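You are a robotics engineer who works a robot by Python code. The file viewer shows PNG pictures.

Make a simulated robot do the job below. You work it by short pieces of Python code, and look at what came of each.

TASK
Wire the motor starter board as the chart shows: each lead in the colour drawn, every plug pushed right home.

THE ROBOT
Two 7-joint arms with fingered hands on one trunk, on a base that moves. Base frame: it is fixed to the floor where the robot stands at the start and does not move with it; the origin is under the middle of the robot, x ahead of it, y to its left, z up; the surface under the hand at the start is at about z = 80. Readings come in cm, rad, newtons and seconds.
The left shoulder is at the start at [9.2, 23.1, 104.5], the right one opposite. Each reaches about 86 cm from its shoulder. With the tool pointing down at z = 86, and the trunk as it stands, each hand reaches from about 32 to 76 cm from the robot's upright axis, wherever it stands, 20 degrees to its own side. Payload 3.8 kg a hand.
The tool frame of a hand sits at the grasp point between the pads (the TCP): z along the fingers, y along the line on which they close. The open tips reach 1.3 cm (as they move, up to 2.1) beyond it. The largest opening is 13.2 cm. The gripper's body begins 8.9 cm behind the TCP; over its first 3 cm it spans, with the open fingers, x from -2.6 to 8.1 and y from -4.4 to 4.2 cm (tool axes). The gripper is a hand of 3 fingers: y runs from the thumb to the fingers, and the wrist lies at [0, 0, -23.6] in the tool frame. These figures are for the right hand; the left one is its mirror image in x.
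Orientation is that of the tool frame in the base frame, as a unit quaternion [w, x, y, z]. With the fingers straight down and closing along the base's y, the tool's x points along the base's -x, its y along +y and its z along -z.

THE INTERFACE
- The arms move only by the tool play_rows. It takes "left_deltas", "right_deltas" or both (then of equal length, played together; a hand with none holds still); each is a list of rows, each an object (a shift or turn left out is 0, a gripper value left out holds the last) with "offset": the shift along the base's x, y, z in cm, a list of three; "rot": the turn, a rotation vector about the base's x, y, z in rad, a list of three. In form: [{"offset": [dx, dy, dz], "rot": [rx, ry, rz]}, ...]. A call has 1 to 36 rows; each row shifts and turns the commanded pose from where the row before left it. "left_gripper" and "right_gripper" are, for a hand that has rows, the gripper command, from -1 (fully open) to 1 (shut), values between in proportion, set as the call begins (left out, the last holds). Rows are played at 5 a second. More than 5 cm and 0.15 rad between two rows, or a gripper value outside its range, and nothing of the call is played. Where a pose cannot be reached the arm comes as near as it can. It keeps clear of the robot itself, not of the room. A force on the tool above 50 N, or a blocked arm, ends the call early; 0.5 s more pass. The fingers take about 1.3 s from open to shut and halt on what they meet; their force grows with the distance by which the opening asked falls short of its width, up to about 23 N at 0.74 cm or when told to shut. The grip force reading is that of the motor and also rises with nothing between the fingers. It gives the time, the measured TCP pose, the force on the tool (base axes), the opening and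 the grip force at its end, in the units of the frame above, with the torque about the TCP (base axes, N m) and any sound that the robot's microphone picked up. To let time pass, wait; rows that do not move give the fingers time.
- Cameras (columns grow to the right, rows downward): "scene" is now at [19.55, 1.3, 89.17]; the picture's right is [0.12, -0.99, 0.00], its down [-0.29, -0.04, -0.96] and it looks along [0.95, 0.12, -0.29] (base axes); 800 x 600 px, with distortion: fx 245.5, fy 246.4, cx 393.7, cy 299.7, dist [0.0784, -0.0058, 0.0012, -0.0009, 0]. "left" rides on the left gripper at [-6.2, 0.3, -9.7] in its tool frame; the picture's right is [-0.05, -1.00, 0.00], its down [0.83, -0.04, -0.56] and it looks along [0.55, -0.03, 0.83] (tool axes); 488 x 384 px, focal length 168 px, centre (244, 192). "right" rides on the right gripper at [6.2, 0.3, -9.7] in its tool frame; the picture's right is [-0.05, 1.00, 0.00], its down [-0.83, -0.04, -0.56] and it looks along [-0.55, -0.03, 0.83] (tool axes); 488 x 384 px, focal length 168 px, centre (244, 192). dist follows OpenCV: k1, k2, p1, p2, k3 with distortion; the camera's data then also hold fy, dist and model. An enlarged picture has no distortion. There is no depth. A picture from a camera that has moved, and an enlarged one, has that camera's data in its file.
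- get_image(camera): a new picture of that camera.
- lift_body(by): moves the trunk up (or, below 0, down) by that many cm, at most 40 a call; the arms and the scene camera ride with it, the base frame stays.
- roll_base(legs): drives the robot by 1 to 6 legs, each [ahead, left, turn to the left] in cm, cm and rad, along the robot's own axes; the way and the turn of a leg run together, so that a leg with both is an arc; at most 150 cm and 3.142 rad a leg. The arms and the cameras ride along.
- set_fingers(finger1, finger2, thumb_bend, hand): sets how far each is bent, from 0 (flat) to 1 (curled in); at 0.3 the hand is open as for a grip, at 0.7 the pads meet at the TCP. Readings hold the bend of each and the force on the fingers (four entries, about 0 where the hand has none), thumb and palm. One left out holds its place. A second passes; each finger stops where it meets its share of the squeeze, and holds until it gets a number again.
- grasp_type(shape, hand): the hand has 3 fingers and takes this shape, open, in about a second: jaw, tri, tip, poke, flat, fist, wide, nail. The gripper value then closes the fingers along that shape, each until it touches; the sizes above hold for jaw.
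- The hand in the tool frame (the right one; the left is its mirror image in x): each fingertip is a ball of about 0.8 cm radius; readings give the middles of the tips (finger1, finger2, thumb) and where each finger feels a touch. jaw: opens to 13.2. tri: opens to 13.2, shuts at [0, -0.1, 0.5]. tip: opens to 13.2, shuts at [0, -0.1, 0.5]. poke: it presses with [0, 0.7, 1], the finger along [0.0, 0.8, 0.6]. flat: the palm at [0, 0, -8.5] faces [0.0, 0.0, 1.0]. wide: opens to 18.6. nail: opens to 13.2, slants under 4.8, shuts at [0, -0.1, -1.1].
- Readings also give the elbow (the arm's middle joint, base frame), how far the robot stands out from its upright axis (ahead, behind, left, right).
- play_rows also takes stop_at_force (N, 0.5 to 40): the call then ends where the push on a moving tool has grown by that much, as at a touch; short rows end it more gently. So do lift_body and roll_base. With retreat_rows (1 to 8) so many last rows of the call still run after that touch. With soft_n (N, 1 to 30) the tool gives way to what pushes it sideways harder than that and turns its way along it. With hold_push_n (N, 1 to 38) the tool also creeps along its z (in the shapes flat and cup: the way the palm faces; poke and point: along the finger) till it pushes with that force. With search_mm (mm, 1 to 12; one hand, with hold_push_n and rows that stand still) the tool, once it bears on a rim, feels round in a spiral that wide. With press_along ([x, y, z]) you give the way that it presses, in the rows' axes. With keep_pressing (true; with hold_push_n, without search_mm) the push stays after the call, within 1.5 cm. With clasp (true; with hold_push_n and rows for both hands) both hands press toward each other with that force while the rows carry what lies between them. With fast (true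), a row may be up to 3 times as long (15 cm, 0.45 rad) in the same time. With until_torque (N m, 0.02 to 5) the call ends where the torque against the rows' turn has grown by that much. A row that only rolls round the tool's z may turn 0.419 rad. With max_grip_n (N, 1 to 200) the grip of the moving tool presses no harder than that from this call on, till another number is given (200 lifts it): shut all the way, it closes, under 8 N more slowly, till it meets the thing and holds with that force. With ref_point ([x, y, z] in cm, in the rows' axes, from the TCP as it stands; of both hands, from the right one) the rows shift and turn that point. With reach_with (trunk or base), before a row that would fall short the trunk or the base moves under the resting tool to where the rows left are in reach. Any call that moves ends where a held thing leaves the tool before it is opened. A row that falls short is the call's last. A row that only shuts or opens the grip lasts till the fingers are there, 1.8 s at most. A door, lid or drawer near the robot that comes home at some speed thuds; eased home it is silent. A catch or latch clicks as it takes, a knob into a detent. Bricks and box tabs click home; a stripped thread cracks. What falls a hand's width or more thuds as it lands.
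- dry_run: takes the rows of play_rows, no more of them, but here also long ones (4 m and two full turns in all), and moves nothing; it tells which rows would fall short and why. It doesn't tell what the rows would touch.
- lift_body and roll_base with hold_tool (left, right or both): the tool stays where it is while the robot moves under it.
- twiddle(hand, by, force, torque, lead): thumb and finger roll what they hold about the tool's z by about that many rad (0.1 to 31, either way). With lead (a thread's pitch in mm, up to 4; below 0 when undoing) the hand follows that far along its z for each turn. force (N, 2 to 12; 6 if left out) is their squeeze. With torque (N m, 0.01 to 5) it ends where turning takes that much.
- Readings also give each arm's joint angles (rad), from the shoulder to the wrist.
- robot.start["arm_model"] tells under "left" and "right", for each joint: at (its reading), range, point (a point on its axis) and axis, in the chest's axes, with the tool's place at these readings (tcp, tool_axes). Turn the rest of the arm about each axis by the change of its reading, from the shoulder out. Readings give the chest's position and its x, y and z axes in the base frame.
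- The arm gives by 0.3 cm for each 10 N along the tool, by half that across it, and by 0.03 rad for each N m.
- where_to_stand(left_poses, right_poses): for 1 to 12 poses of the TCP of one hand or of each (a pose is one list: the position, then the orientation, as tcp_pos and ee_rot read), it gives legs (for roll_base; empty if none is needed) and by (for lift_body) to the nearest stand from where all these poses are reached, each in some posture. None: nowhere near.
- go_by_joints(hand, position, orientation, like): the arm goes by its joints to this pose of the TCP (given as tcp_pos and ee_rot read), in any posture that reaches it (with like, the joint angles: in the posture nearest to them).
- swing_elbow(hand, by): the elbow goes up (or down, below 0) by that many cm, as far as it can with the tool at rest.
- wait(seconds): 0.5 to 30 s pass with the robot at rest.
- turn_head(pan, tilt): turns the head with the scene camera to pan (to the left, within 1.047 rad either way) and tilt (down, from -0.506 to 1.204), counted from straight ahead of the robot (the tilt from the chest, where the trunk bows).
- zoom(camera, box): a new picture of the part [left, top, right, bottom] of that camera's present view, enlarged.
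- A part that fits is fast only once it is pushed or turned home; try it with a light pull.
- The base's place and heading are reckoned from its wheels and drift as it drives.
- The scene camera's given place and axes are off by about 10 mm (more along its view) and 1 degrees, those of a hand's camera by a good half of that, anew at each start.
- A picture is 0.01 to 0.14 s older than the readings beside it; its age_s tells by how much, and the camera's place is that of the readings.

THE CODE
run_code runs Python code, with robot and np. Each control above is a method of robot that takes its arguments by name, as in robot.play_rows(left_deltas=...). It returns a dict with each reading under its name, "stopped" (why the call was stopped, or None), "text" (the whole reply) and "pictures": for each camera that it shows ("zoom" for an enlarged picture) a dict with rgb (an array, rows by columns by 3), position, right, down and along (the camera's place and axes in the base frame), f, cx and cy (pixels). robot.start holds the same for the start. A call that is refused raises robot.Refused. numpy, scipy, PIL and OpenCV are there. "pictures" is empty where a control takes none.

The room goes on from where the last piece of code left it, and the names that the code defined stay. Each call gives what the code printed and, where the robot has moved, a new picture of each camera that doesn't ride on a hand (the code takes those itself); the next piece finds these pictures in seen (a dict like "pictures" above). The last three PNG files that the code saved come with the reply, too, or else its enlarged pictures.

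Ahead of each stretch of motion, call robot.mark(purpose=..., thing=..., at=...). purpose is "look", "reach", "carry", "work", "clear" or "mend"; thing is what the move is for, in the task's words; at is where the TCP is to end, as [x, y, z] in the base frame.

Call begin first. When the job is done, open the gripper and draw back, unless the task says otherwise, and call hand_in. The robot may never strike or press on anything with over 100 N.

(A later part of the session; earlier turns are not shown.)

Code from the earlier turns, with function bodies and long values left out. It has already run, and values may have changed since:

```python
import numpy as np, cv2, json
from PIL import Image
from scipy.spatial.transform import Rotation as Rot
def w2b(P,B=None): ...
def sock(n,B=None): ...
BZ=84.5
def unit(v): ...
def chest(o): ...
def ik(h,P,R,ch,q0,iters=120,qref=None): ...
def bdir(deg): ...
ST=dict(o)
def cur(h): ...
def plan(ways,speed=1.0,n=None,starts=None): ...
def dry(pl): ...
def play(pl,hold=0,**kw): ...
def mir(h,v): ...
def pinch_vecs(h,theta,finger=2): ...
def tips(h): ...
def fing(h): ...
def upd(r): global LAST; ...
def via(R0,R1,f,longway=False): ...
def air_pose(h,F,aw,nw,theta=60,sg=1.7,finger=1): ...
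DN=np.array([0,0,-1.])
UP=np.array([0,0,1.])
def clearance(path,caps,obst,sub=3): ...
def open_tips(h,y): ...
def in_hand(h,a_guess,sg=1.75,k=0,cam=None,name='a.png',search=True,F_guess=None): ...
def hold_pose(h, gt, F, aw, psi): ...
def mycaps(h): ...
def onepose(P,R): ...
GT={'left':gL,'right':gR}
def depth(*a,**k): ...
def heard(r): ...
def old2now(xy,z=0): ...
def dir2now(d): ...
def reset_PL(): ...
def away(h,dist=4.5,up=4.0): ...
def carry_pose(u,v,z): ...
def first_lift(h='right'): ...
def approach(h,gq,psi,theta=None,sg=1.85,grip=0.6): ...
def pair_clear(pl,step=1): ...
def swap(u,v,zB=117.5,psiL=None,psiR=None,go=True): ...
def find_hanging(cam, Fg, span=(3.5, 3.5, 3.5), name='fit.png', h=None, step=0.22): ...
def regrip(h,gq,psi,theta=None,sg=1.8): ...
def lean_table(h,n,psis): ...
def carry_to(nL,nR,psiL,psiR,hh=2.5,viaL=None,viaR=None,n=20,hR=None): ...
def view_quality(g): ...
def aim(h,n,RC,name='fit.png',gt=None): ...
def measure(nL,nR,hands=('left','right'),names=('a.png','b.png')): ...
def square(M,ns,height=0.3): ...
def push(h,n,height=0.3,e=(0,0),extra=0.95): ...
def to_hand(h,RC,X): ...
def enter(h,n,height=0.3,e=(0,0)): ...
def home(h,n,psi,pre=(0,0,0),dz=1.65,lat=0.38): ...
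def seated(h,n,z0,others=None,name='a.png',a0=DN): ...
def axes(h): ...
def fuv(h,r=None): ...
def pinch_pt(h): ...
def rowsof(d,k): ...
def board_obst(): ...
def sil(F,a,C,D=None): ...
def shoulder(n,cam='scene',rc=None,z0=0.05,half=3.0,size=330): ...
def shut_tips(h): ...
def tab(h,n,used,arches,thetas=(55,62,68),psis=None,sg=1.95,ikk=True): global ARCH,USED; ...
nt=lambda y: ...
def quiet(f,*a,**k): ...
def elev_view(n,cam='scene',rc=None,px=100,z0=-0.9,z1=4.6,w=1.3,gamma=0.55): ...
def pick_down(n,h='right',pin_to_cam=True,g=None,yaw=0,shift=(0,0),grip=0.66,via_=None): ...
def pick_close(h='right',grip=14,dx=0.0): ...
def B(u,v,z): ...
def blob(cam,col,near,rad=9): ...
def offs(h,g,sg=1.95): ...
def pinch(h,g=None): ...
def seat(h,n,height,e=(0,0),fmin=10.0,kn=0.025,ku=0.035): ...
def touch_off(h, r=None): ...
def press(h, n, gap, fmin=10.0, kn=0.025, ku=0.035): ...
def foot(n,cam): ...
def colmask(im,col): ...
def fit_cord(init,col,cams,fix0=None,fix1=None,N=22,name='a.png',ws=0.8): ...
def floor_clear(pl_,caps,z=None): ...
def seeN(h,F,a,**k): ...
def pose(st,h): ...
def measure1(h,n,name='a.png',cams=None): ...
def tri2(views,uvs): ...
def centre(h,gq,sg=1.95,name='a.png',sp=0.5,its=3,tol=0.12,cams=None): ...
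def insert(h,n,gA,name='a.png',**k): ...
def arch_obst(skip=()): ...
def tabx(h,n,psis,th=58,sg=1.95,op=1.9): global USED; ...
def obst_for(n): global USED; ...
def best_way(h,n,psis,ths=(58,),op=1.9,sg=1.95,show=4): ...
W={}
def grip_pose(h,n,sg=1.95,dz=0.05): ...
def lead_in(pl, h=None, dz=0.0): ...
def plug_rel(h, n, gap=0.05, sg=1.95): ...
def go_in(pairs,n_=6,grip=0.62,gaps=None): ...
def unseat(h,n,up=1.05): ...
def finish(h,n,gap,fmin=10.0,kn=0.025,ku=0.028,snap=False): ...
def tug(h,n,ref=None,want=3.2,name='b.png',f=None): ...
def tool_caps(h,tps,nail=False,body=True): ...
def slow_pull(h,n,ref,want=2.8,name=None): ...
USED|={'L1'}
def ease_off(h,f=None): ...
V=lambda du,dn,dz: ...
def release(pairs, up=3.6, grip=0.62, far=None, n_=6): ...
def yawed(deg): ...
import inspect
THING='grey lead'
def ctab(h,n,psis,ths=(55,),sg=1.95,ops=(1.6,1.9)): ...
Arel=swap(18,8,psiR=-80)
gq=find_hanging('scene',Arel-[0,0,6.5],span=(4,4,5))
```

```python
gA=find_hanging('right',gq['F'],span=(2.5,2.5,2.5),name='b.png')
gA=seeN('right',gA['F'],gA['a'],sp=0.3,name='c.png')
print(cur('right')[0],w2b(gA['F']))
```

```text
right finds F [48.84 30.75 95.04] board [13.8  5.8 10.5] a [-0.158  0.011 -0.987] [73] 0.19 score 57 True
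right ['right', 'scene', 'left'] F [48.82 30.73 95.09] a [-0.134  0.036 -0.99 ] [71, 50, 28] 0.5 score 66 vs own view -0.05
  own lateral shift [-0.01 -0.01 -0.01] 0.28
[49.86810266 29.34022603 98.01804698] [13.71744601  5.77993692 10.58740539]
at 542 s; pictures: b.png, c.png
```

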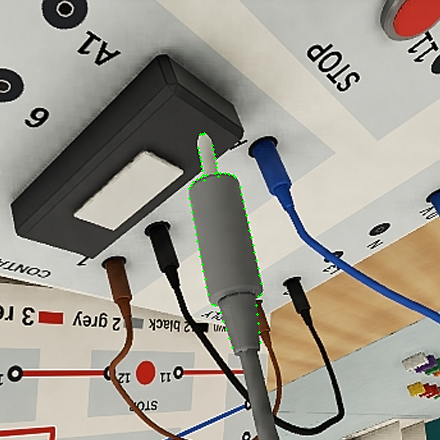

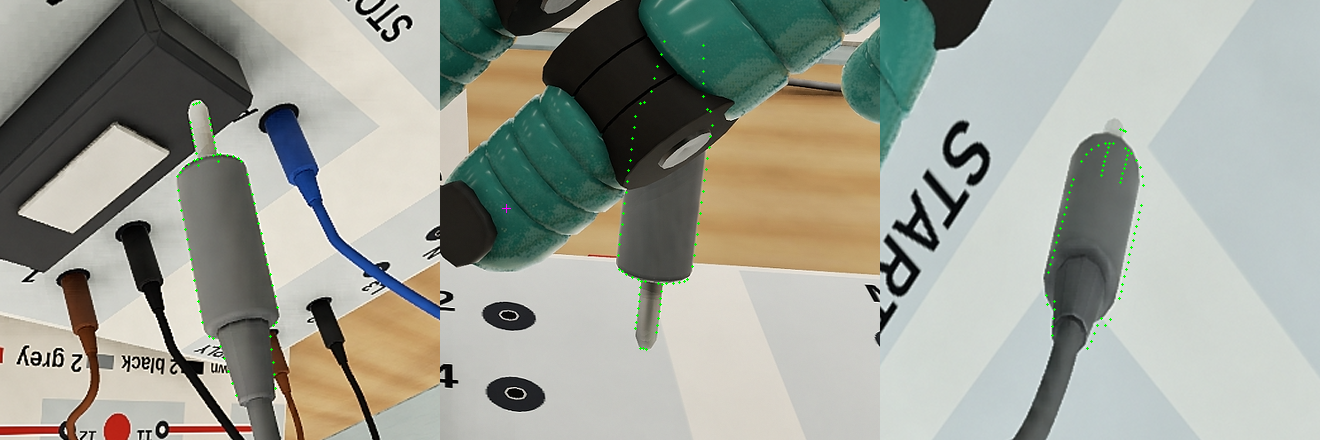

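```python
TH=54
r=regrip('right',gA,-85,theta=TH,sg=1.95)
g,ok=centre('right',gA,sp=0.35); print(ok)
if ok:
    r=pinch('right'); print('off',touch_off('right')); gh=in_hand('right',g['a'],sg=1.95,name='b.png'); GT['right']=gh['t']
```

```text
((1.51, {'row': np.float64(0.0), 'cap': 0, 'ob': 0}), (9.2, {'row': np.float64(4.0), 'cap': 19, 'ob': 5}), (10.21, {'row': np.float64(0.0), 'cap': 11, 'ob': 3}))
right at [49.14 30.73 97.84] off [-0.44 -0.04  0.31] ang 0.38 F [-0.25, 0.0, -0.35] q [ 1.48  1.09 -1.25  2.04  1.76 -0.91 -1.23]
right ['right', 'scene', 'left'] F [48.55 30.78 95.02] a [-0.151  0.031 -0.988] [71, 26, 24] 0.63 score 69 vs own view 0.17
  own lateral shift [-0.02 -0.04  0.03] 0.49
off (a,n,u) [ 0.14 -0.21  0.03] across -0.19 angle 0.5
right ['right', 'scene', 'left'] F [48.48 30.82 95.2 ] a [-0.162  0.016 -0.987] [64, 40, 22] 0.44 score 67 vs own view 0.15
  own lateral shift [0.02 0.   0.09] 0.48
off (a,n,u) [-0.02  0.05  0.03] across 0.07 angle 0.9
True
right tips [[1.12, 0.9, 0.13], [-1.23, 2.1, 0.49], [-0.06, -0.99, 0.55]] bend [0.71, 0.62, 0.7] forces [16.5, 0.0, 0.0, 0.1, 16.2, 0.0] touch [[0.9, 0.37, 0.15], None, [0.44, -0.53, 0.32]] F [-0.15, -0.31, 0.06] grip 16.4
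off 0.3054985589398179
right in hand: F [48.43 30.58 95.52] a [-0.185 -0.022 -0.983] tool [ 1.82 -0.44  1.53] [ 0.585 -0.245  0.773] [62] 0.42 s -1.77 off [-0.21  0.02  0.17] a.u -0.04 theta 51
at 551 s; pictures: scene, a.png, b.png
```

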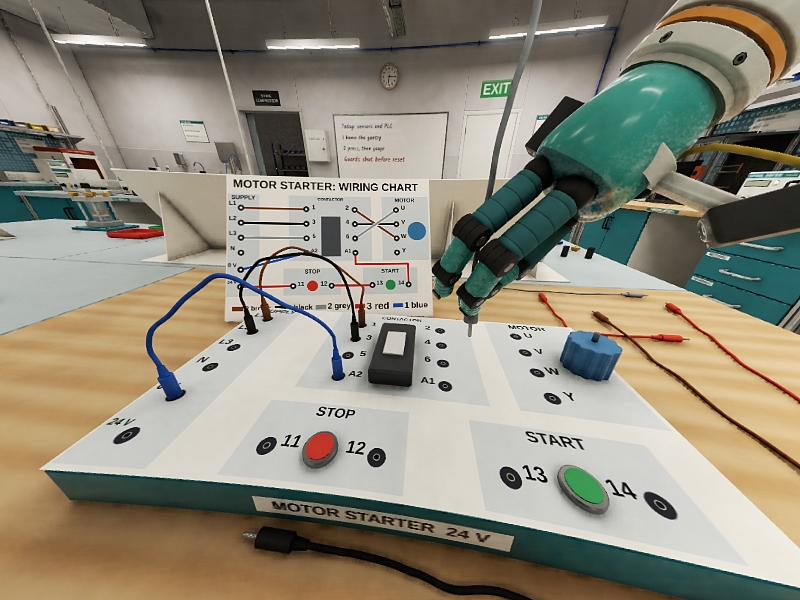

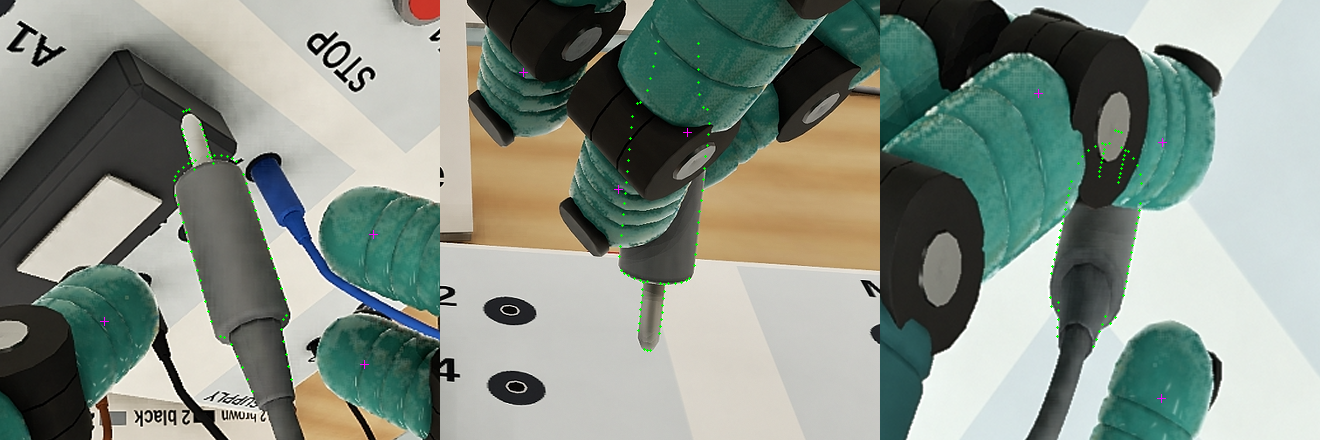

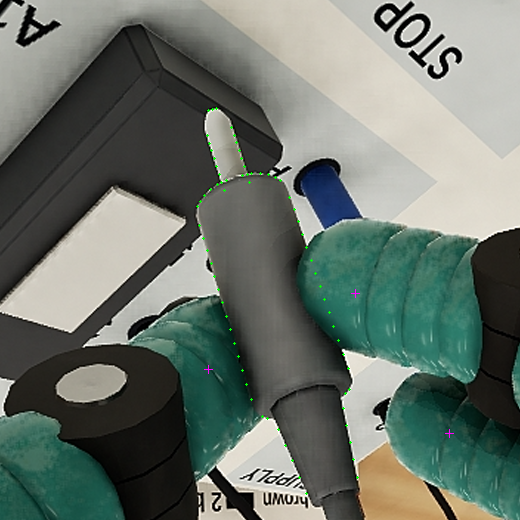

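```python
P,R=cur('right'); a_,n_,u_,c_=pinch_vecs('right',TH,1); d=R@(n_*0.2-a_*0.15)
robot.mark(purpose='mend',thing='grey lead: centre the pinch on its plug',at=[float(x) for x in P+d])
r=upd(robot.play_rows(right_deltas=[{}]+rowsof(d,2)+[{}]*3,right_gripper=0.6))
g=seeN('right',g['F'],g['a'],sp=0.3,name='a.png',cams=('right','scene')); offs('right',g); g1=dict(g,F=g['F1']); offs('right',g1)
```

```text
right ['right', 'scene'] F [48.37 30.7  95.26] a [-0.162  0.014 -0.987] [61, 42] 0.23 score 67 vs own view -0.01
  own lateral shift [0.05 0.04 0.08] 0.27
off (a,n,u) [0.09 0.09 0.07] angle 0.7
off (a,n,u) [0.1  0.08 0.07] angle 0.7
at 552 s; pictures: scene, a.png
```

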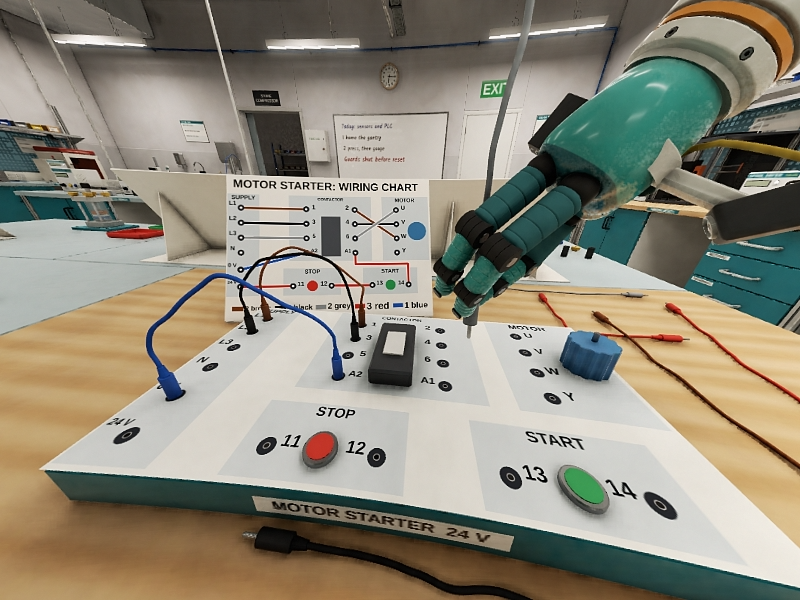

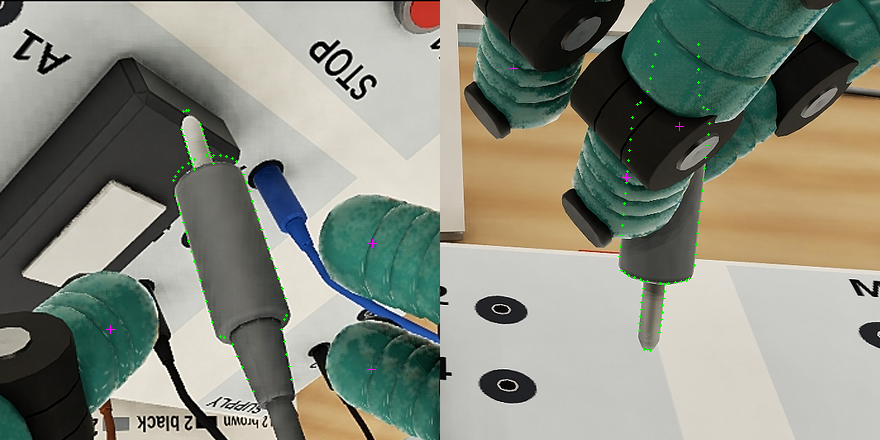

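```python
g=seeN('right',g['F'],g['a'],sp=0.15,name='a.png',cams=('right','scene')); e=offs('right',g); print(cur('right')[0],P+d)
P,R=cur('right'); d=R@(n_*(e[1]+0.12)+a_*(e[0]-0.08)+u_*e[2])
r=upd(robot.play_rows(right_deltas=rowsof(d,1)+[{}]*2))
g=seeN('right',g['F'],g['a'],sp=0.15,name='a.png',cams=('right','scene')); e=offs('right',g)
if -0.22<e[1]<0.0:
    r=pinch('right'); print('off',touch_off('right')); gh=in_hand('right',g['a'],sg=1.95,name='b.png'); GT['right']=gh['t']
```

```text
right ['right', 'scene'] F [48.37 30.7  95.25] a [-0.163  0.012 -0.987] [64, 42] 0.28 score 68 vs own view -0.0
  own lateral shift [0.05 0.04 0.08] 0.27
off (a,n,u) [0.09 0.09 0.07] angle 0.8
[49.32468779 30.88127038 97.85485455] [49.2920445  30.71001043 97.88893151]
right ['right', 'scene'] F [48.47 30.73 95.21] a [-0.161  0.018 -0.987] [71, 37] 0.35 score 68 vs own view 0.06
  own lateral shift [-0.02 -0.02  0.01] 0.31
off (a,n,u) [ 0.11 -0.24 -0.01] angle 0.9
at 553 s; pictures: scene, a.png
```

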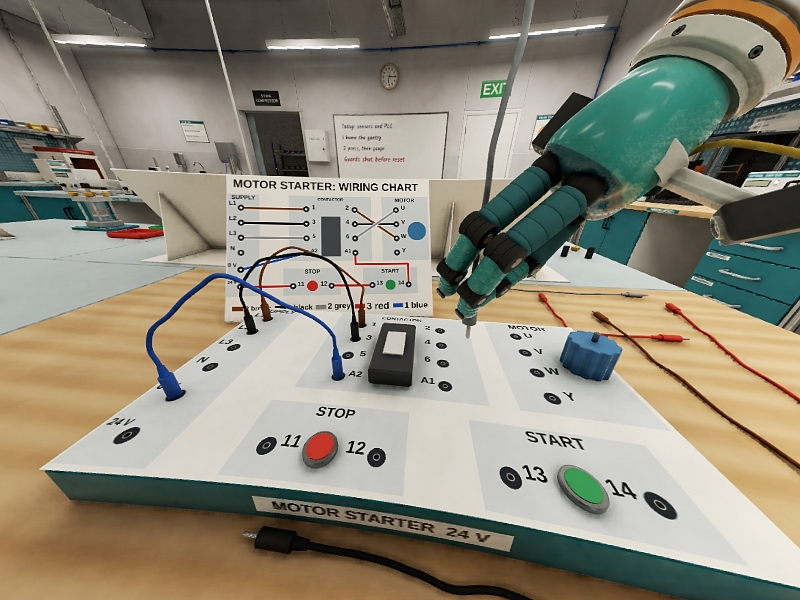

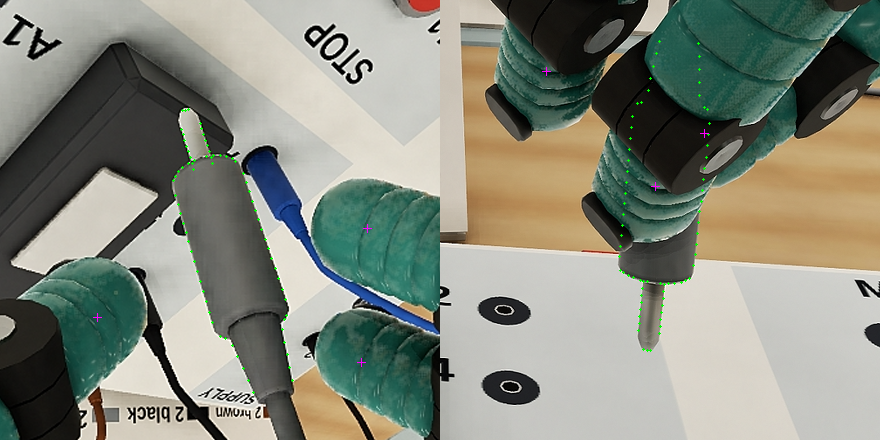

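```python
r=pinch('right'); print('off',touch_off('right')); gh=in_hand('right',g['a'],sg=1.95,name='b.png'); GT['right']=gh['t']; fing('left'); print(touch_off('left'))
```

```text
right tips [[1.18, 1.07, 0.22], [-1.22, 2.1, 0.45], [0.0, -0.93, 0.4]] bend [0.7, 0.62, 0.7] forces [17.9, 0.1, 0.0, 0.1, 16.5, 0.0] touch [[0.81, 0.6, 0.27], None, [0.16, -0.31, 0.56]] F [-0.29, -0.05, 0.1] grip 17.3
off -0.30796832278889397
right in hand: F [48.52 30.75 95.38] a [-0.11  -0.037 -0.993] tool [ 1.47 -0.3   1.98] [ 0.54  -0.309  0.783] [59] 0.45 s -1.9 off [ 0.18 -0.15 -0.18] a.u -0.05 theta 52
left tips [[-1.17, 1.21, 0.3], [1.18, 2.28, 0.46], [-0.07, -0.74, 0.24]] bend [0.69, 0.62, 0.7] forces [17.3, 0.0, 0.0, 0.0, 17.3, 0.1] touch [[-0.84, 0.79, 0.27], None, [-0.26, -0.21, 0.26]] F [0.17, 0.03, -0.38] grip 17.6
-0.14844678201001818
at 554 s; pictures: scene, b.png
```

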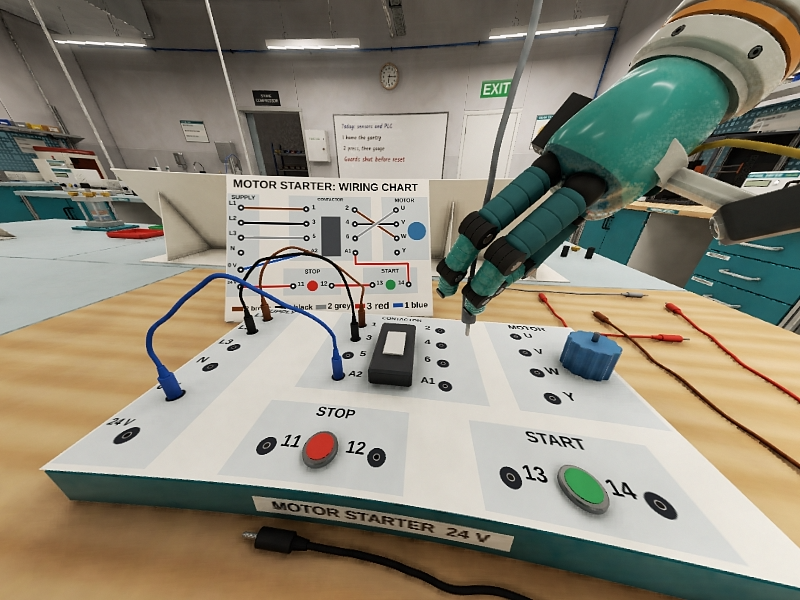

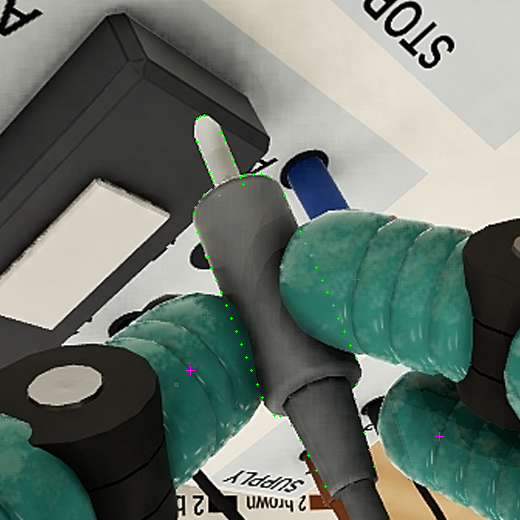

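```python
P,R=cur('right'); d=R@(-n_*0.17+a_*0.03)
robot.mark(purpose='mend',thing='grey lead: centre the pinch on its plug',at=[float(x) for x in P+d])
r=upd(robot.play_rows(right_deltas=[{}]+rowsof(d,1)+[{}]*4,right_gripper=0.6))
for it in range(3):
    g=seeN('right',g['F'],g['a'],sp=0.15,name='a.png',cams=('right','scene')); e=offs('right',g); e1=offs('right',dict(g,F=g['F1'])); en=(e[1]+e1[1])/2+0.6*e[2]; print('across',round(en,2),(cur('right')[0]-P).round(2),d.round(2))
    if abs(en+0.04)<0.075:
        r=pinch('right'); print('off',touch_off('right')); gh=in_hand('right',g['a'],sg=1.95,name='b.png'); GT['right']=gh['t']; break
    if it<2: r=upd(robot.play_rows(right_deltas=rowsof(R@n_*(en+0.04)*0.8,1)+[{}]*2))
```

```text
right ['right', 'scene'] F [48.48 30.88 95.2 ] a [-0.16   0.023 -0.987] [71, 36] 0.36 score 68 vs own view 0.07
  own lateral shift [ 0.01 -0.    0.05] 0.3
off (a,n,u) [ 0.11 -0.21 -0.01] angle 0.6
off (a,n,u) [ 0.09 -0.18  0.  ] angle 0.6
across -0.2 [0.05 0.16 0.04] [ 0.04  0.16 -0.03]
right ['right'] F [48.54 30.89 95.06] a [-0.165  0.017 -0.986] [71] 0.25 score 65 vs own view 0.0
off (a,n,u) [ 0.08 -0.01 -0.04] angle 0.6
off (a,n,u) [ 0.08 -0.01 -0.04] angle 0.6
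across -0.03 [ 0.12  0.39 -0.19] [ 0.04  0.16 -0.03]
right tips [[1.21, 1.14, 0.31], [-1.17, 2.09, 0.45], [0.03, -0.63, 0.39]] bend [0.68, 0.62, 0.7] forces [15.8, 0.0, 0.0, 0.0, 15.5, 0.1] touch [[0.94, 0.82, 0.23], None, [0.21, -0.22, 0.42]] F [-0.06, 0.17, 0.08] grip 15.6
off -0.09563261883271235
right in hand: F [48.55 30.96 95.43] a [ 0.058 -0.046 -0.997] tool [ 1.52 -0.28  1.68] [ 0.417 -0.423  0.804] [53] 0.34 s -1.68 off [-0.16 -0.13  0.02] a.u -0.15 theta 54
at 559 s; pictures: scene, a.png, b.png
```

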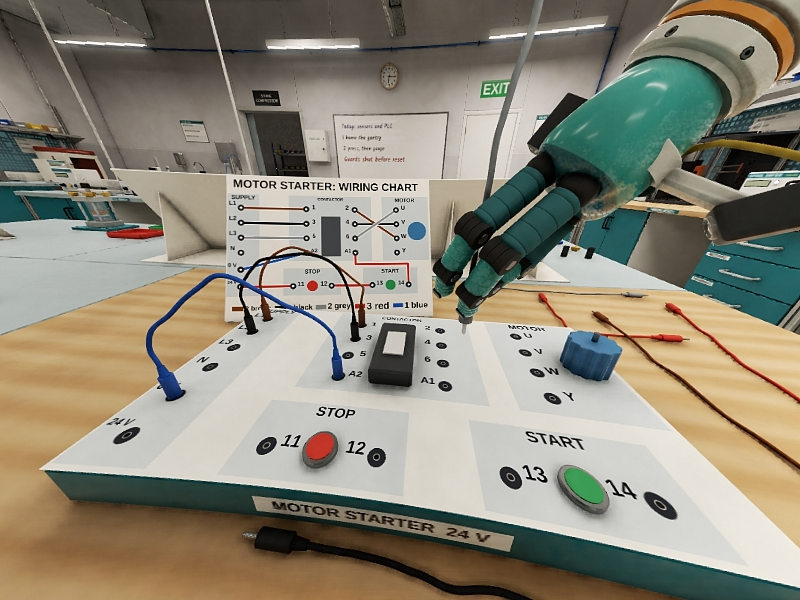

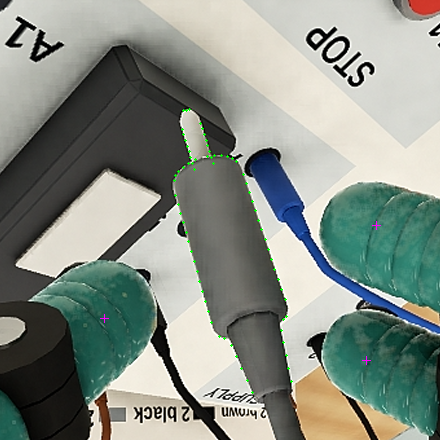

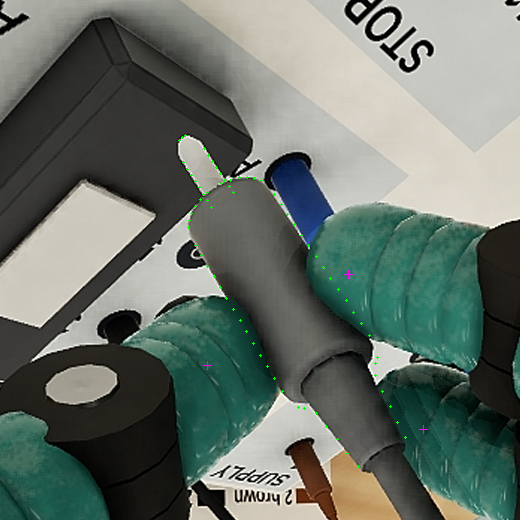

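```python
g=seeN('right',gh['F'],gh['a'],sp=0.2,name='a.png'); offs('right',g); print(g['t'])
gh=in_hand('right',g['a'],sg=1.75,name='b.png',F_guess=g['F']); GT['right']=gh['t']
def ctab2(h,n,psis):
    O,AO=obst_for(n)
    for psi in psis:
        P,R=hold_pose(h,GT[h],sock(n),DN,psi); q,e,mm,_=ik(h,P,R,chest(ST),ST[h+'_joint angles'],60)
        path=(np.array([P,P+UP*2,P+UP*5]),Rot.from_matrix([R]*3)); c=clearance(path,mycaps(h),O,2); a=clearance(path,mycaps(h),AO,2); ob=w2b((O[c[1]['ob']][0]+O[c[1]['ob']][1])/2)
        print('%4d'%psi,'ik %.1f %.2f'%(e,mm),'%5.2f c%-2d @(%4.1f,%4.1f) cord %5.2f c%d'%(c[0],c[1]['cap'],ob[0],ob[1],a[0],a[1]['cap']))
ctab2('right','5',range(-115,-84,5)); ctab2('right','5',range(-50,-9,10))
```

```text
right ['right'] F [48.7  31.17 95.21] a [ 0.05  -0.054 -0.997] [58] 0.35 score 44 vs own view 0.0
off (a,n,u) [-0.05 -0.33  0.35] angle 12.5
(array([ 1.40926001, -0.30809845,  1.98406531]), array([ 0.42757947, -0.42337146,  0.79870671]))
right in hand: F [48.51 30.92 95.49] a [ 0.063 -0.041 -0.997] tool [ 1.55 -0.26  1.59] [ 0.412 -0.422  0.808] [52] 0.32 s -1.61 off [-0.23 -0.11  0.06] a.u -0.15 theta 54
-115 ik 0.0 0.73 -0.46 c11 @(27.5,17.0) cord -0.07 c11
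-110 ik 0.0 0.78 -0.22 c11 @(27.5,17.0) cord  0.17 c11
-105 ik 0.0 0.82  0.03 c11 @(27.5,17.0) cord  0.43 c11
-100 ik 0.0 0.85  0.30 c11 @(27.5,17.0) cord  0.69 c11
 -95 ik 0.0 0.88  0.34 c12 @(23.7,13.7) cord  0.86 c1
 -90 ik 0.0 0.91  0.18 c12 @(23.7,13.7) cord  0.79 c2
 -85 ik 0.0 0.94  0.04 c12 @(23.7,13.7) cord  0.68 c2
 -50 ik 0.0 0.79 -0.48 c12 @(23.7,13.7) cord  0.15 c3
 -40 ik 0.0 0.76 -0.50 c12 @(23.7,13.7) cord  0.23 c4
 -30 ik 0.0 0.76 -0.44 c12 @(23.7,13.7) cord  0.19 c4
 -20 ik 0.0 0.68 -0.30 c12 @(23.7,13.7) cord  0.13 c4
 -10 ik 0.0 0.57 -0.07 c11 @(23.7,13.7) cord  0.15 c4
at 559 s; pictures: a.png, b.png
```

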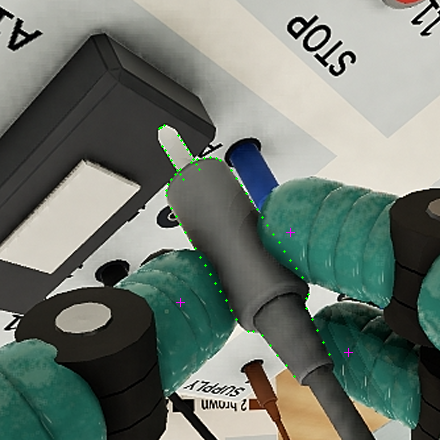

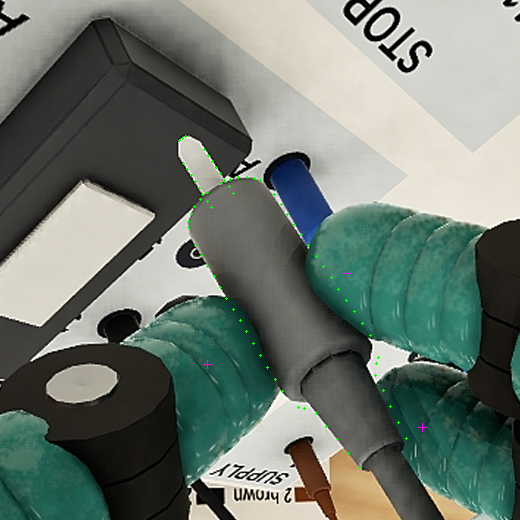

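```python
def carry_to(nL,nR,psiL,psiR,hh=2.5,viaL=None,viaR=None,n=20,hR=None,upL=7,upR=4.5,go=True,amin=-0.1):
    PL1,RL1=hold_pose('left',GT['left'],sock(nL)+[0,0,hh],DN,psiL); PR1,RR1=hold_pose('right',GT['right'],sock(nR)+[0,0,hh if hR is None else hR],DN,psiR)
    pl=plan({'left':(viaL(PL1,RL1) if viaL else [])+[(PL1+[0,0,upL]+bdir(psiL)*1.0,RL1),(PL1,RL1)],'right':(viaR(PR1,RR1) if viaR else [])+[(PR1+[0,0,upR]+bdir(psiR)*0.7,RR1),(PR1,RR1)]},n=n)
    A=pl['right'][0]+pl['right'][1].apply(GT['right'][0]-GT['right'][1]*4); B_=pl['left'][0]+pl['left'][1].apply(GT['left'][0]-GT['left'][1]*4); dd=np.linalg.norm(A-B_,axis=1)
    own=lambda h:mycaps(h)+[(GT[h][0]+GT[h][1]*1.3,GT[h][0]-GT[h][1]*3,0.6)]
    cl={h:(clearance(pl[h],own(h),board_obst()),clearance(pl[h],own(h),arch_obst())) for h in pl}
    pc=pair_clear(pl); t=dry(pl); print(pc,dd.round(0),t,cl)
    if not go: return pl
    assert pc[0]>0.8 and 'every row' in t and dd.max()<=max(dd[0]+0.5,23) and min(c[0][0] for c in cl.values())>0.1 and min(c[1][0] for c in cl.values())>amin
    robot.mark(purpose='carry',thing=f'{THING} to sockets {nL} and {nR}',at=[float(x) for x in PR1])
    r=play(pl,hold=3); fing('left'); fing('right'); print(touch_off('left'),touch_off('right')); return r
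vL=lambda P,R:[(B(36,11,113),via(cur('left')[1],R,0.7))]
pl=carry_to('L3','5',52,-98,viaL=vL,upL=11,go=False)
```

```text
(8.99, 0) [23. 22. 22. 22. 22. 22. 22. 22. 22. 21. 21. 20. 20. 19. 19. 18. 18. 17.
 17. 17. 17.] every row is in reach {'left': ((2.04, {'row': np.float64(20.0), 'cap': 10, 'ob': 35}), (2.16, {'row': np.float64(20.0), 'cap': 10, 'ob': 8})), 'right': ((0.68, {'row': np.float64(20.0), 'cap': 11, 'ob': 36}), (0.87, {'row': np.float64(20.0), 'cap': 11, 'ob': 15}))}
at 559 s; pictures: scene
```

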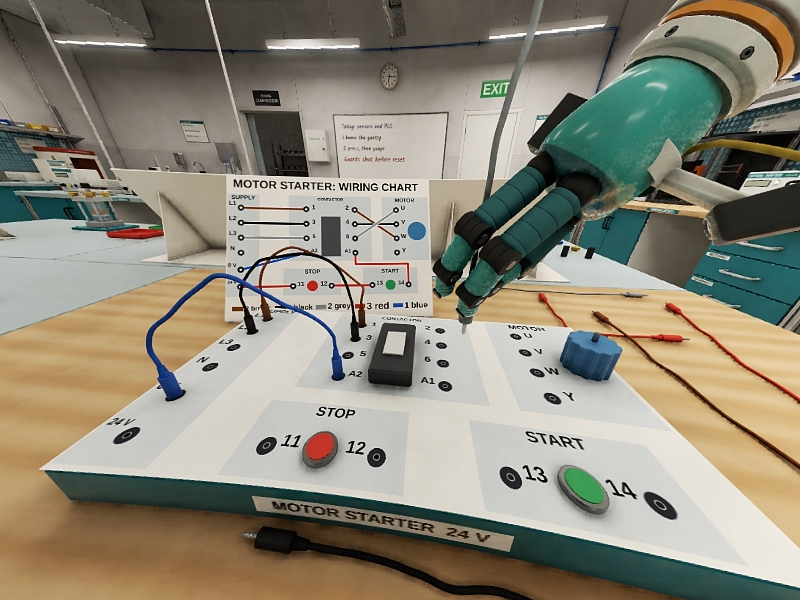

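```python
r=carry_to('L3','5',52,-98,viaL=vL,upL=11)
gA=measure1('right','5')
```

```text
(8.99, 0) [23. 22. 22. 22. 22. 22. 22. 22. 22. 21. 21. 20. 20. 19. 19. 18. 18. 17.
 17. 17. 17.] every row is in reach {'left': ((2.04, {'row': np.float64(20.0), 'cap': 10, 'ob': 35}), (2.16, {'row': np.float64(20.0), 'cap': 10, 'ob': 8})), 'right': ((0.68, {'row': np.float64(20.0), 'cap': 11, 'ob': 36}), (0.87, {'row': np.float64(20.0), 'cap': 11, 'ob': 15}))}
left at [62.21 59.05 89.37] off [ 0.07  0.04 -0.16] ang 0.4 F [0.13, 0.08, -0.41] q [ 0.95  1.47 -1.04  1.92 -1.46  0.69  1.7 ]
right at [59.26 42.85 89.12] off [-0.22 -0.04  0.09] ang 0.65 F [-0.29, -0.1, 0.02] q [ 1.46  0.52 -1.3   1.34  1.81 -0.93 -1.52]
left tips [[-1.17, 1.21, 0.3], [1.18, 2.28, 0.46], [0.0, -0.73, 0.31]] bend [0.69, 0.62, 0.7] forces [17.0, 0.0, 0.0, 0.0, 17.0, 0.1] touch [[-0.89, 0.77, 0.35], None, [-0.31, -0.21, 0.32]] F [0.13, 0.08, -0.41] grip 16.6
right tips [[1.17, 1.48, 0.37], [-1.17, 2.09, 0.45], [-0.06, -0.45, 0.21]] bend [0.67, 0.62, 0.72] forces [14.4, 0.0, 0.0, 0.1, 14.3, 0.1] touch [[0.87, 1.08, 0.33], None, [0.28, 0.05, 0.3]] F [-0.29, -0.1, 0.02] grip 14.4
-0.05349889896389052 -0.046251829348297
right 5 tip-hole [0.1  0.16 1.02] tilt 0.4 [0.006 0.003] ['scene', 'right', 'left'] [(29, 0.006), (27, 0.002), (31, 0.012)] True tool [ 1.43 -0.28  1.89] [ 0.419 -0.419  0.805]
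at 564 s; pictures: scene, a.png
```

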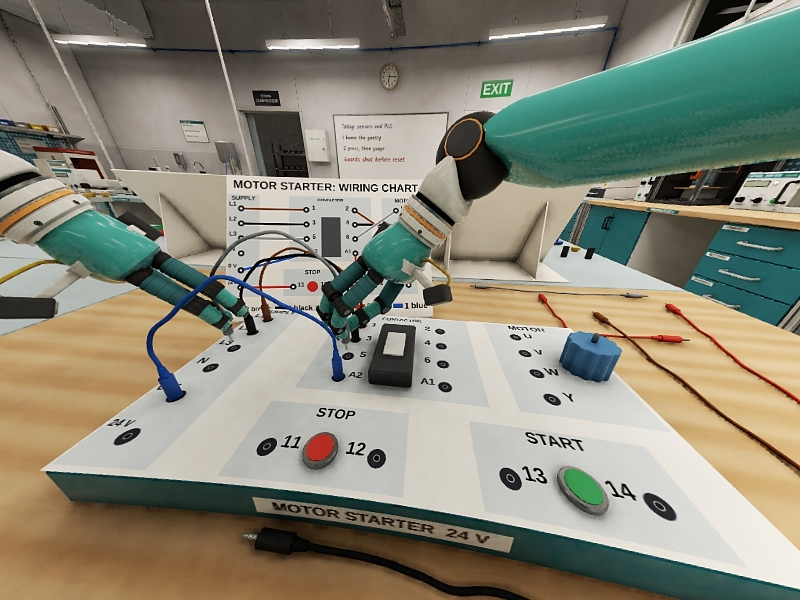

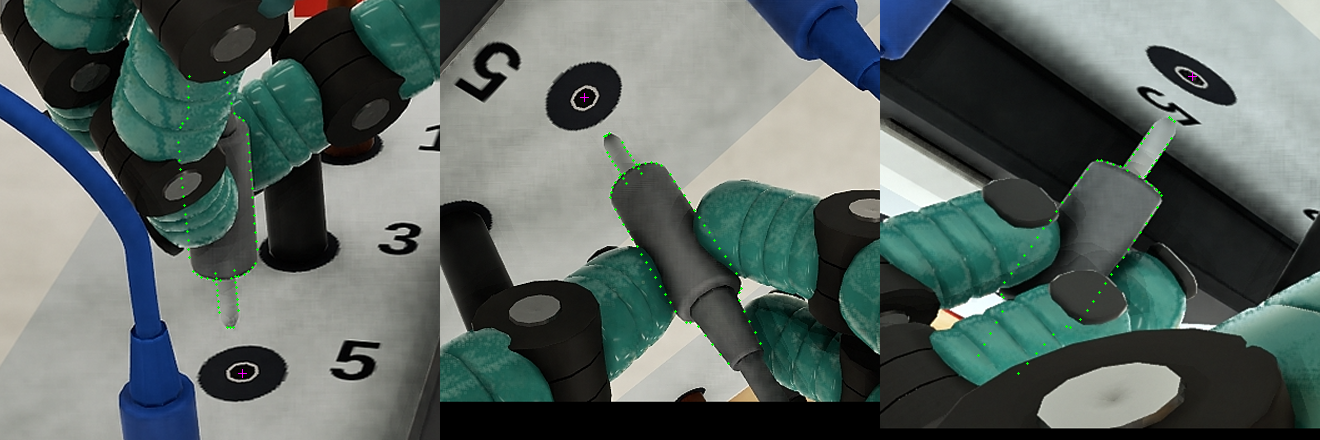

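```python
ok,g2=insert('right','5',gA,ku=0.018,kn=0.02); print(ok); fing('right')
Image.fromarray(np.hstack([elev_view('5',c) for c in ('scene','right','left')])).save('b.png')
```

```text
right 5 tip-hole [0.06 0.   0.3 ] tilt 0.3 [-0.006  0.   ] ['scene', 'right', 'left'] [(28, 0.008), (27, 0.004), (31, 0.014)] True tool [ 1.43 -0.27  1.88] [ 0.423 -0.42   0.803]
right 5 entry pinch moved [0.25 0.17] gap~ 0.66 F [ 0.2 -0.3  2.9] None [] [14.4, 14.6] off -0.04
right 5 push pinch moved [ 0.11 -0.07] gap~ -0.25 F [-0.2 -0.1  8.7] None ['heard: snap'] [14.7, 16.0] off -0.06
right 5 more pinch moved [ 0.16 -0.08] gap~ -0.29 F [ 0.8 -0.   9.8] None [] [15.0, 16.8] off -0.03
right 5 more pinch moved [-0.23 -0.04] gap~ -0.51 F [ 2.7 -0.1 14.3] stopped in row 4 (right hand): the held thing left the tool; the commanded pose is now the measured one [] [9.1, 7.9] off 0.06
True
right tips [[1.13, 0.89, 0.31], [-1.17, 2.09, 0.45], [0.05, -1.33, 0.58]] bend [0.7, 0.62, 0.7] forces [9.1, 0.0, 0.0, 0.0, 7.9, 0.1] touch [[0.96, 0.43, 0.21], None, [0.5, -1.18, 1.2]] F [-2.65, 0.59, 14.26] grip 8.8
at 572 s; pictures: scene, a.png, b.png
```

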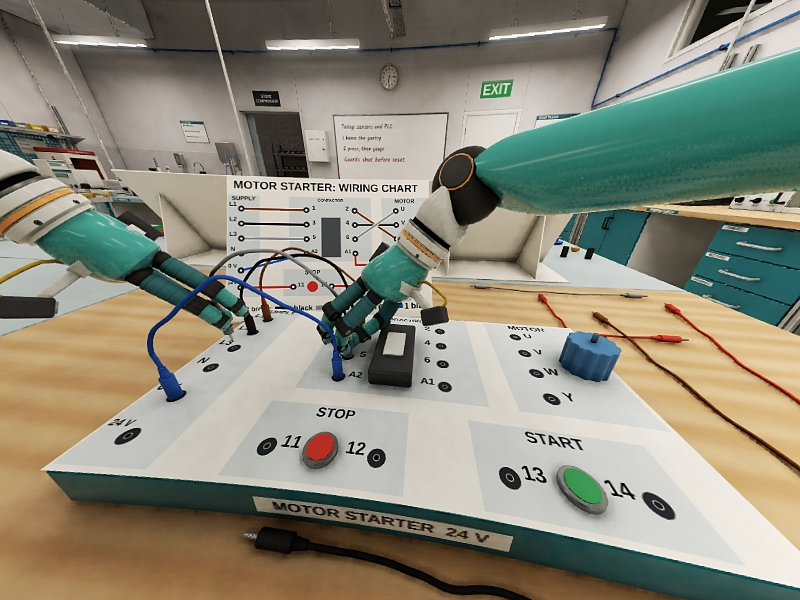

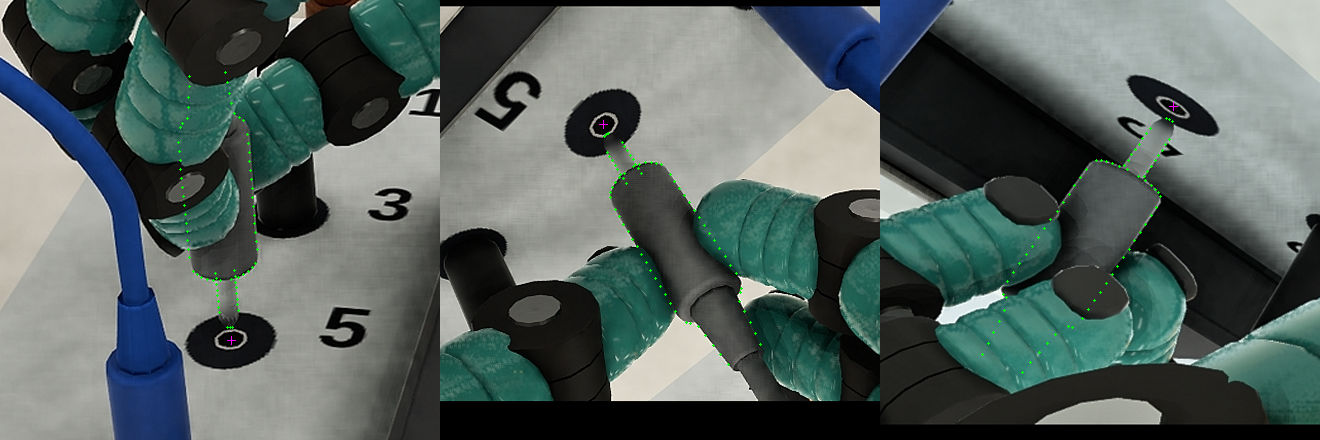

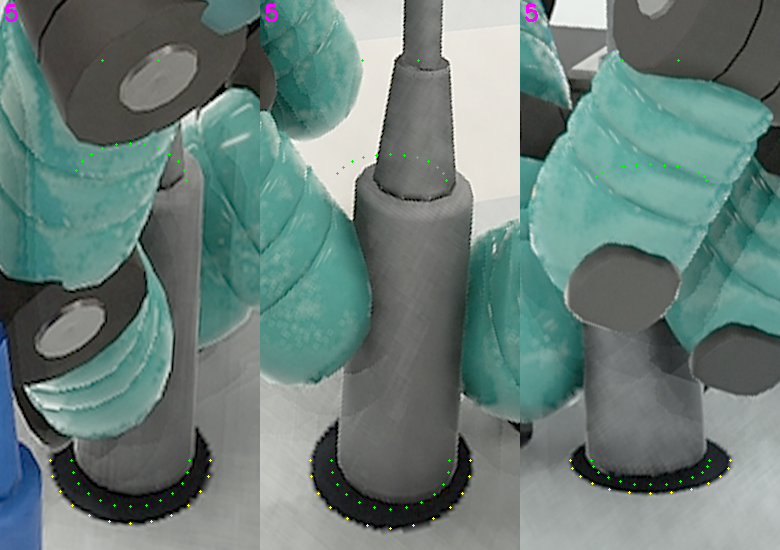

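```python
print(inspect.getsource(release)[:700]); print(LAST['text'][-900:])
def way_out(h,n,ops=(1.5,1.7,1.9),dz=0.3,dps=range(-40,41,10),ups=(0.5,0.8,1.2,2.0,4.0),show=2):
    O,AO=obst_for(n); own=[(sock(n)+[0,0,0.6],sock(n)+[0,0,2.2],0.59),(sock(n),sock(n)+[0,0,4],0.3)]
    P,R=cur(h); P=P+[0,0,dz]; z=-R[:,2]; z=unit(z*[1,1,0]); psi0=np.degrees(np.arctan2(z@bdir(90),z@bdir(0))); res={}
    for op in ops:
        cp=tool_caps(h,open_tips(h,op)); out=[]
        for dp in dps:
            for up in ups:
                d=unit(bdir(psi0+dp)+UP*up); path=(np.array([P+d*0.5,P+d*2,P+d*5]),Rot.from_matrix([R]*3))
                c=(clearance(path,cp,O,3)[0],clearance(path,cp,AO,3)[0],clearance(path,cp,own,3)[0]); out.append((min(c[0],c[1]+0.3,c[2]+0.1)+0.02*sum(c),dp,up,c,d))
        out.sort(key=lambda z:-z[0]); res[op]=out[0][4]
        for o_ in out[:show]: print(h,n,'op',op,'psi',round(psi0+o_[1]),o_[2:4])
    return res
wo=way_out('right','5')
```

```text
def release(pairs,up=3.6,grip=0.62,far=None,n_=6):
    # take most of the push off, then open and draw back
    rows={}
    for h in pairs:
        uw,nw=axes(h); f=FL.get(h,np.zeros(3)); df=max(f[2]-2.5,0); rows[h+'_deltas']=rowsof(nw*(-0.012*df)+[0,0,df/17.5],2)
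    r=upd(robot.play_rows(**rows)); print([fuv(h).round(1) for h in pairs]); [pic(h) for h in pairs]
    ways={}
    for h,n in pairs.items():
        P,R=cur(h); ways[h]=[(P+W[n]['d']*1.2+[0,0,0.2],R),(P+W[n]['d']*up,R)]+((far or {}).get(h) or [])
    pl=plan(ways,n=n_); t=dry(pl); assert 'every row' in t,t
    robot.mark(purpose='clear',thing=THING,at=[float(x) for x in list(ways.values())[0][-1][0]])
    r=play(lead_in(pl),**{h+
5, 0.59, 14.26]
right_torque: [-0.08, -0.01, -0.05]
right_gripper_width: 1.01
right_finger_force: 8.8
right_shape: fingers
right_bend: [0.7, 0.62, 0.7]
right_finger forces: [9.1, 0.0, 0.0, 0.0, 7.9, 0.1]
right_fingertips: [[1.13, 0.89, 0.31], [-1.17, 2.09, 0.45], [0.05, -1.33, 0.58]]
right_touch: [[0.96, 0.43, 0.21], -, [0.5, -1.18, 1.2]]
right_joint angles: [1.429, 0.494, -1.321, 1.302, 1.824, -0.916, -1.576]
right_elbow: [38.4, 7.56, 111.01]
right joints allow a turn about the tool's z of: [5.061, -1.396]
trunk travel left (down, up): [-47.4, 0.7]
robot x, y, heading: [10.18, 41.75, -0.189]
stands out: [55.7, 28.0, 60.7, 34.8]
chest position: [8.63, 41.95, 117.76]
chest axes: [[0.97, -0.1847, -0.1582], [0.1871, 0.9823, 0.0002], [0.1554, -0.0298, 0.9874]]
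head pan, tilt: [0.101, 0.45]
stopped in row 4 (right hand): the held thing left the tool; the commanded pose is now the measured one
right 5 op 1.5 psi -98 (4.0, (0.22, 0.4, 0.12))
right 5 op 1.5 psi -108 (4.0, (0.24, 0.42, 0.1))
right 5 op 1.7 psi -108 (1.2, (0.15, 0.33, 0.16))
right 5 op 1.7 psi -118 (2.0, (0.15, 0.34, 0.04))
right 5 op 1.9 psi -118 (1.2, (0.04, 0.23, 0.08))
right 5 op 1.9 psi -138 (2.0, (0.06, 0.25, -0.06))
at 572 s; pictures: none, as the robot has not moved
```

```python
print((tips('right')[:,2]-BZ).round(2))
W['5']=dict(psi=-98,th=54,d=unit(bdir(-106)+UP*1.6)*1.3); FL={'right':np.array([0,0,8.5])}
r=release({'right':'5'},grip=0.74,up=4.0); USED.add('5'); fing('right')
Image.fromarray(np.hstack([elev_view('5',c) for c in ('scene','right','left')])).save('b.png')
gL=measure1('left','L3')
```

```text
[1.95 3.3  1.24]
[array([ 2.7,  0.5, -4.6])]
right at [59.49 40.24 91.24] off [-0.06  0.09  0.2 ] ang 0.28 F [0.4, 0.8, -0.4] q [ 1.46  0.59 -1.26  1.36  1.86 -0.99 -1.57]
[]
right tips [[1.24, 1.67, 0.5], [-1.19, 1.72, 0.5], [0.0, -1.76, 0.4]] bend [0.65, 0.65, 0.64] forces [0.1, 0.0, 0.0, 0.0, 0.0, 0.1] touch None F [0.4, 0.8, -0.4] grip 0.1
left L3 tip-hole [ 0.12 -0.01  1.2 ] tilt 4.5 [ 0.078 -0.006] ['scene', 'left'] [(29, 0.004), (27, 0.004)] True tool [-1.59 -0.38  1.8 ] [-0.461 -0.311  0.831]
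at 575 s; pictures: scene, b.png, a.png
```

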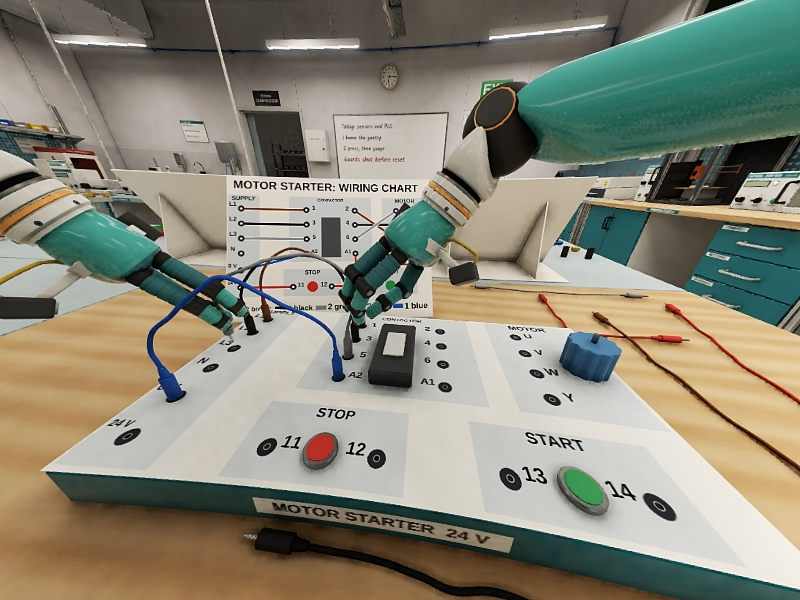

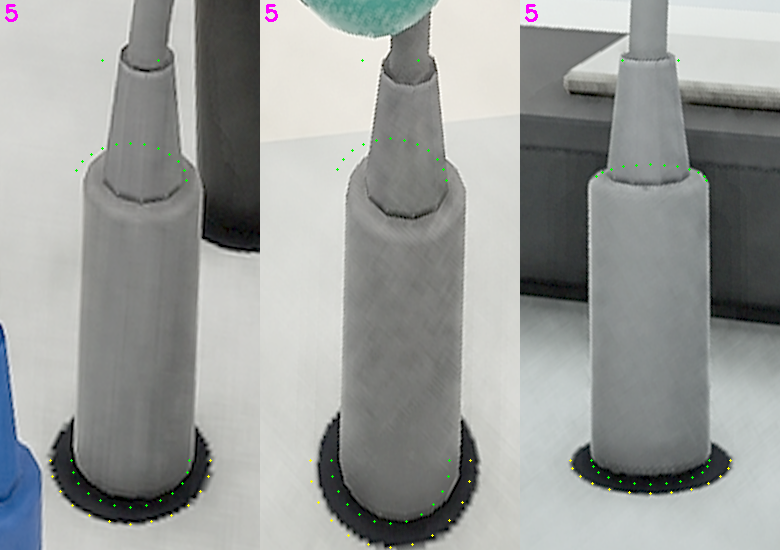

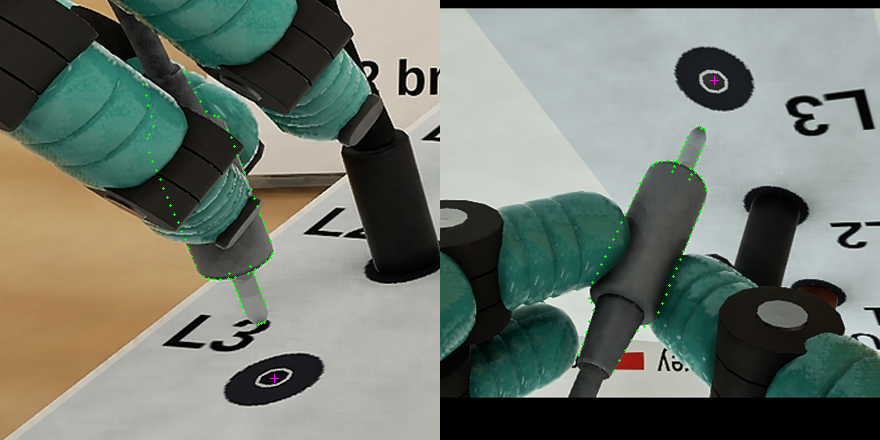

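```python
TH=55
ok,g2=insert('left','L3',gL,ku=0.018,kn=0.02,fmin=9.0); print(ok); fing('left')
Image.fromarray(np.hstack([elev_view('L3',c) for c in ('scene','left')])).save('b.png')
```

```text
left L3 tip-hole [-0.03  0.06  0.36] tilt 0.2 [0.002 0.003] ['scene', 'left'] [(30, 0.006), (27, 0.003)] True tool [-1.58 -0.38  1.8 ] [-0.463 -0.312  0.83 ]
left L3 entry pinch moved [ 0.09 -0.2 ] gap~ 0.51 F [0.5 0.2 5.4] None [] [17.4, 16.7] off 0.05
left L3 push pinch moved [ 0.06 -0.14] gap~ -0.06 F [1.3 0.3 7.8] None ['heard: snap'] [18.1, 17.1] off -0.07
left L3 more pinch moved [ 0.07 -0.18] gap~ -0.13 F [-0.1  1.  11.4] None [] [17.9, 18.6] off -0.18
True
left tips [[-1.23, 1.36, 0.27], [1.18, 2.28, 0.46], [-0.04, -0.52, 0.24]] bend [0.68, 0.62, 0.71] forces [17.9, 0.1, 0.0, 0.1, 18.6, 0.0] touch [[-0.89, 0.96, 0.34], None, [-0.29, 0.04, 0.23]] F [-0.24, 1.03, 11.36] grip 18.2
at 581 s; pictures: scene, a.png, b.png
```

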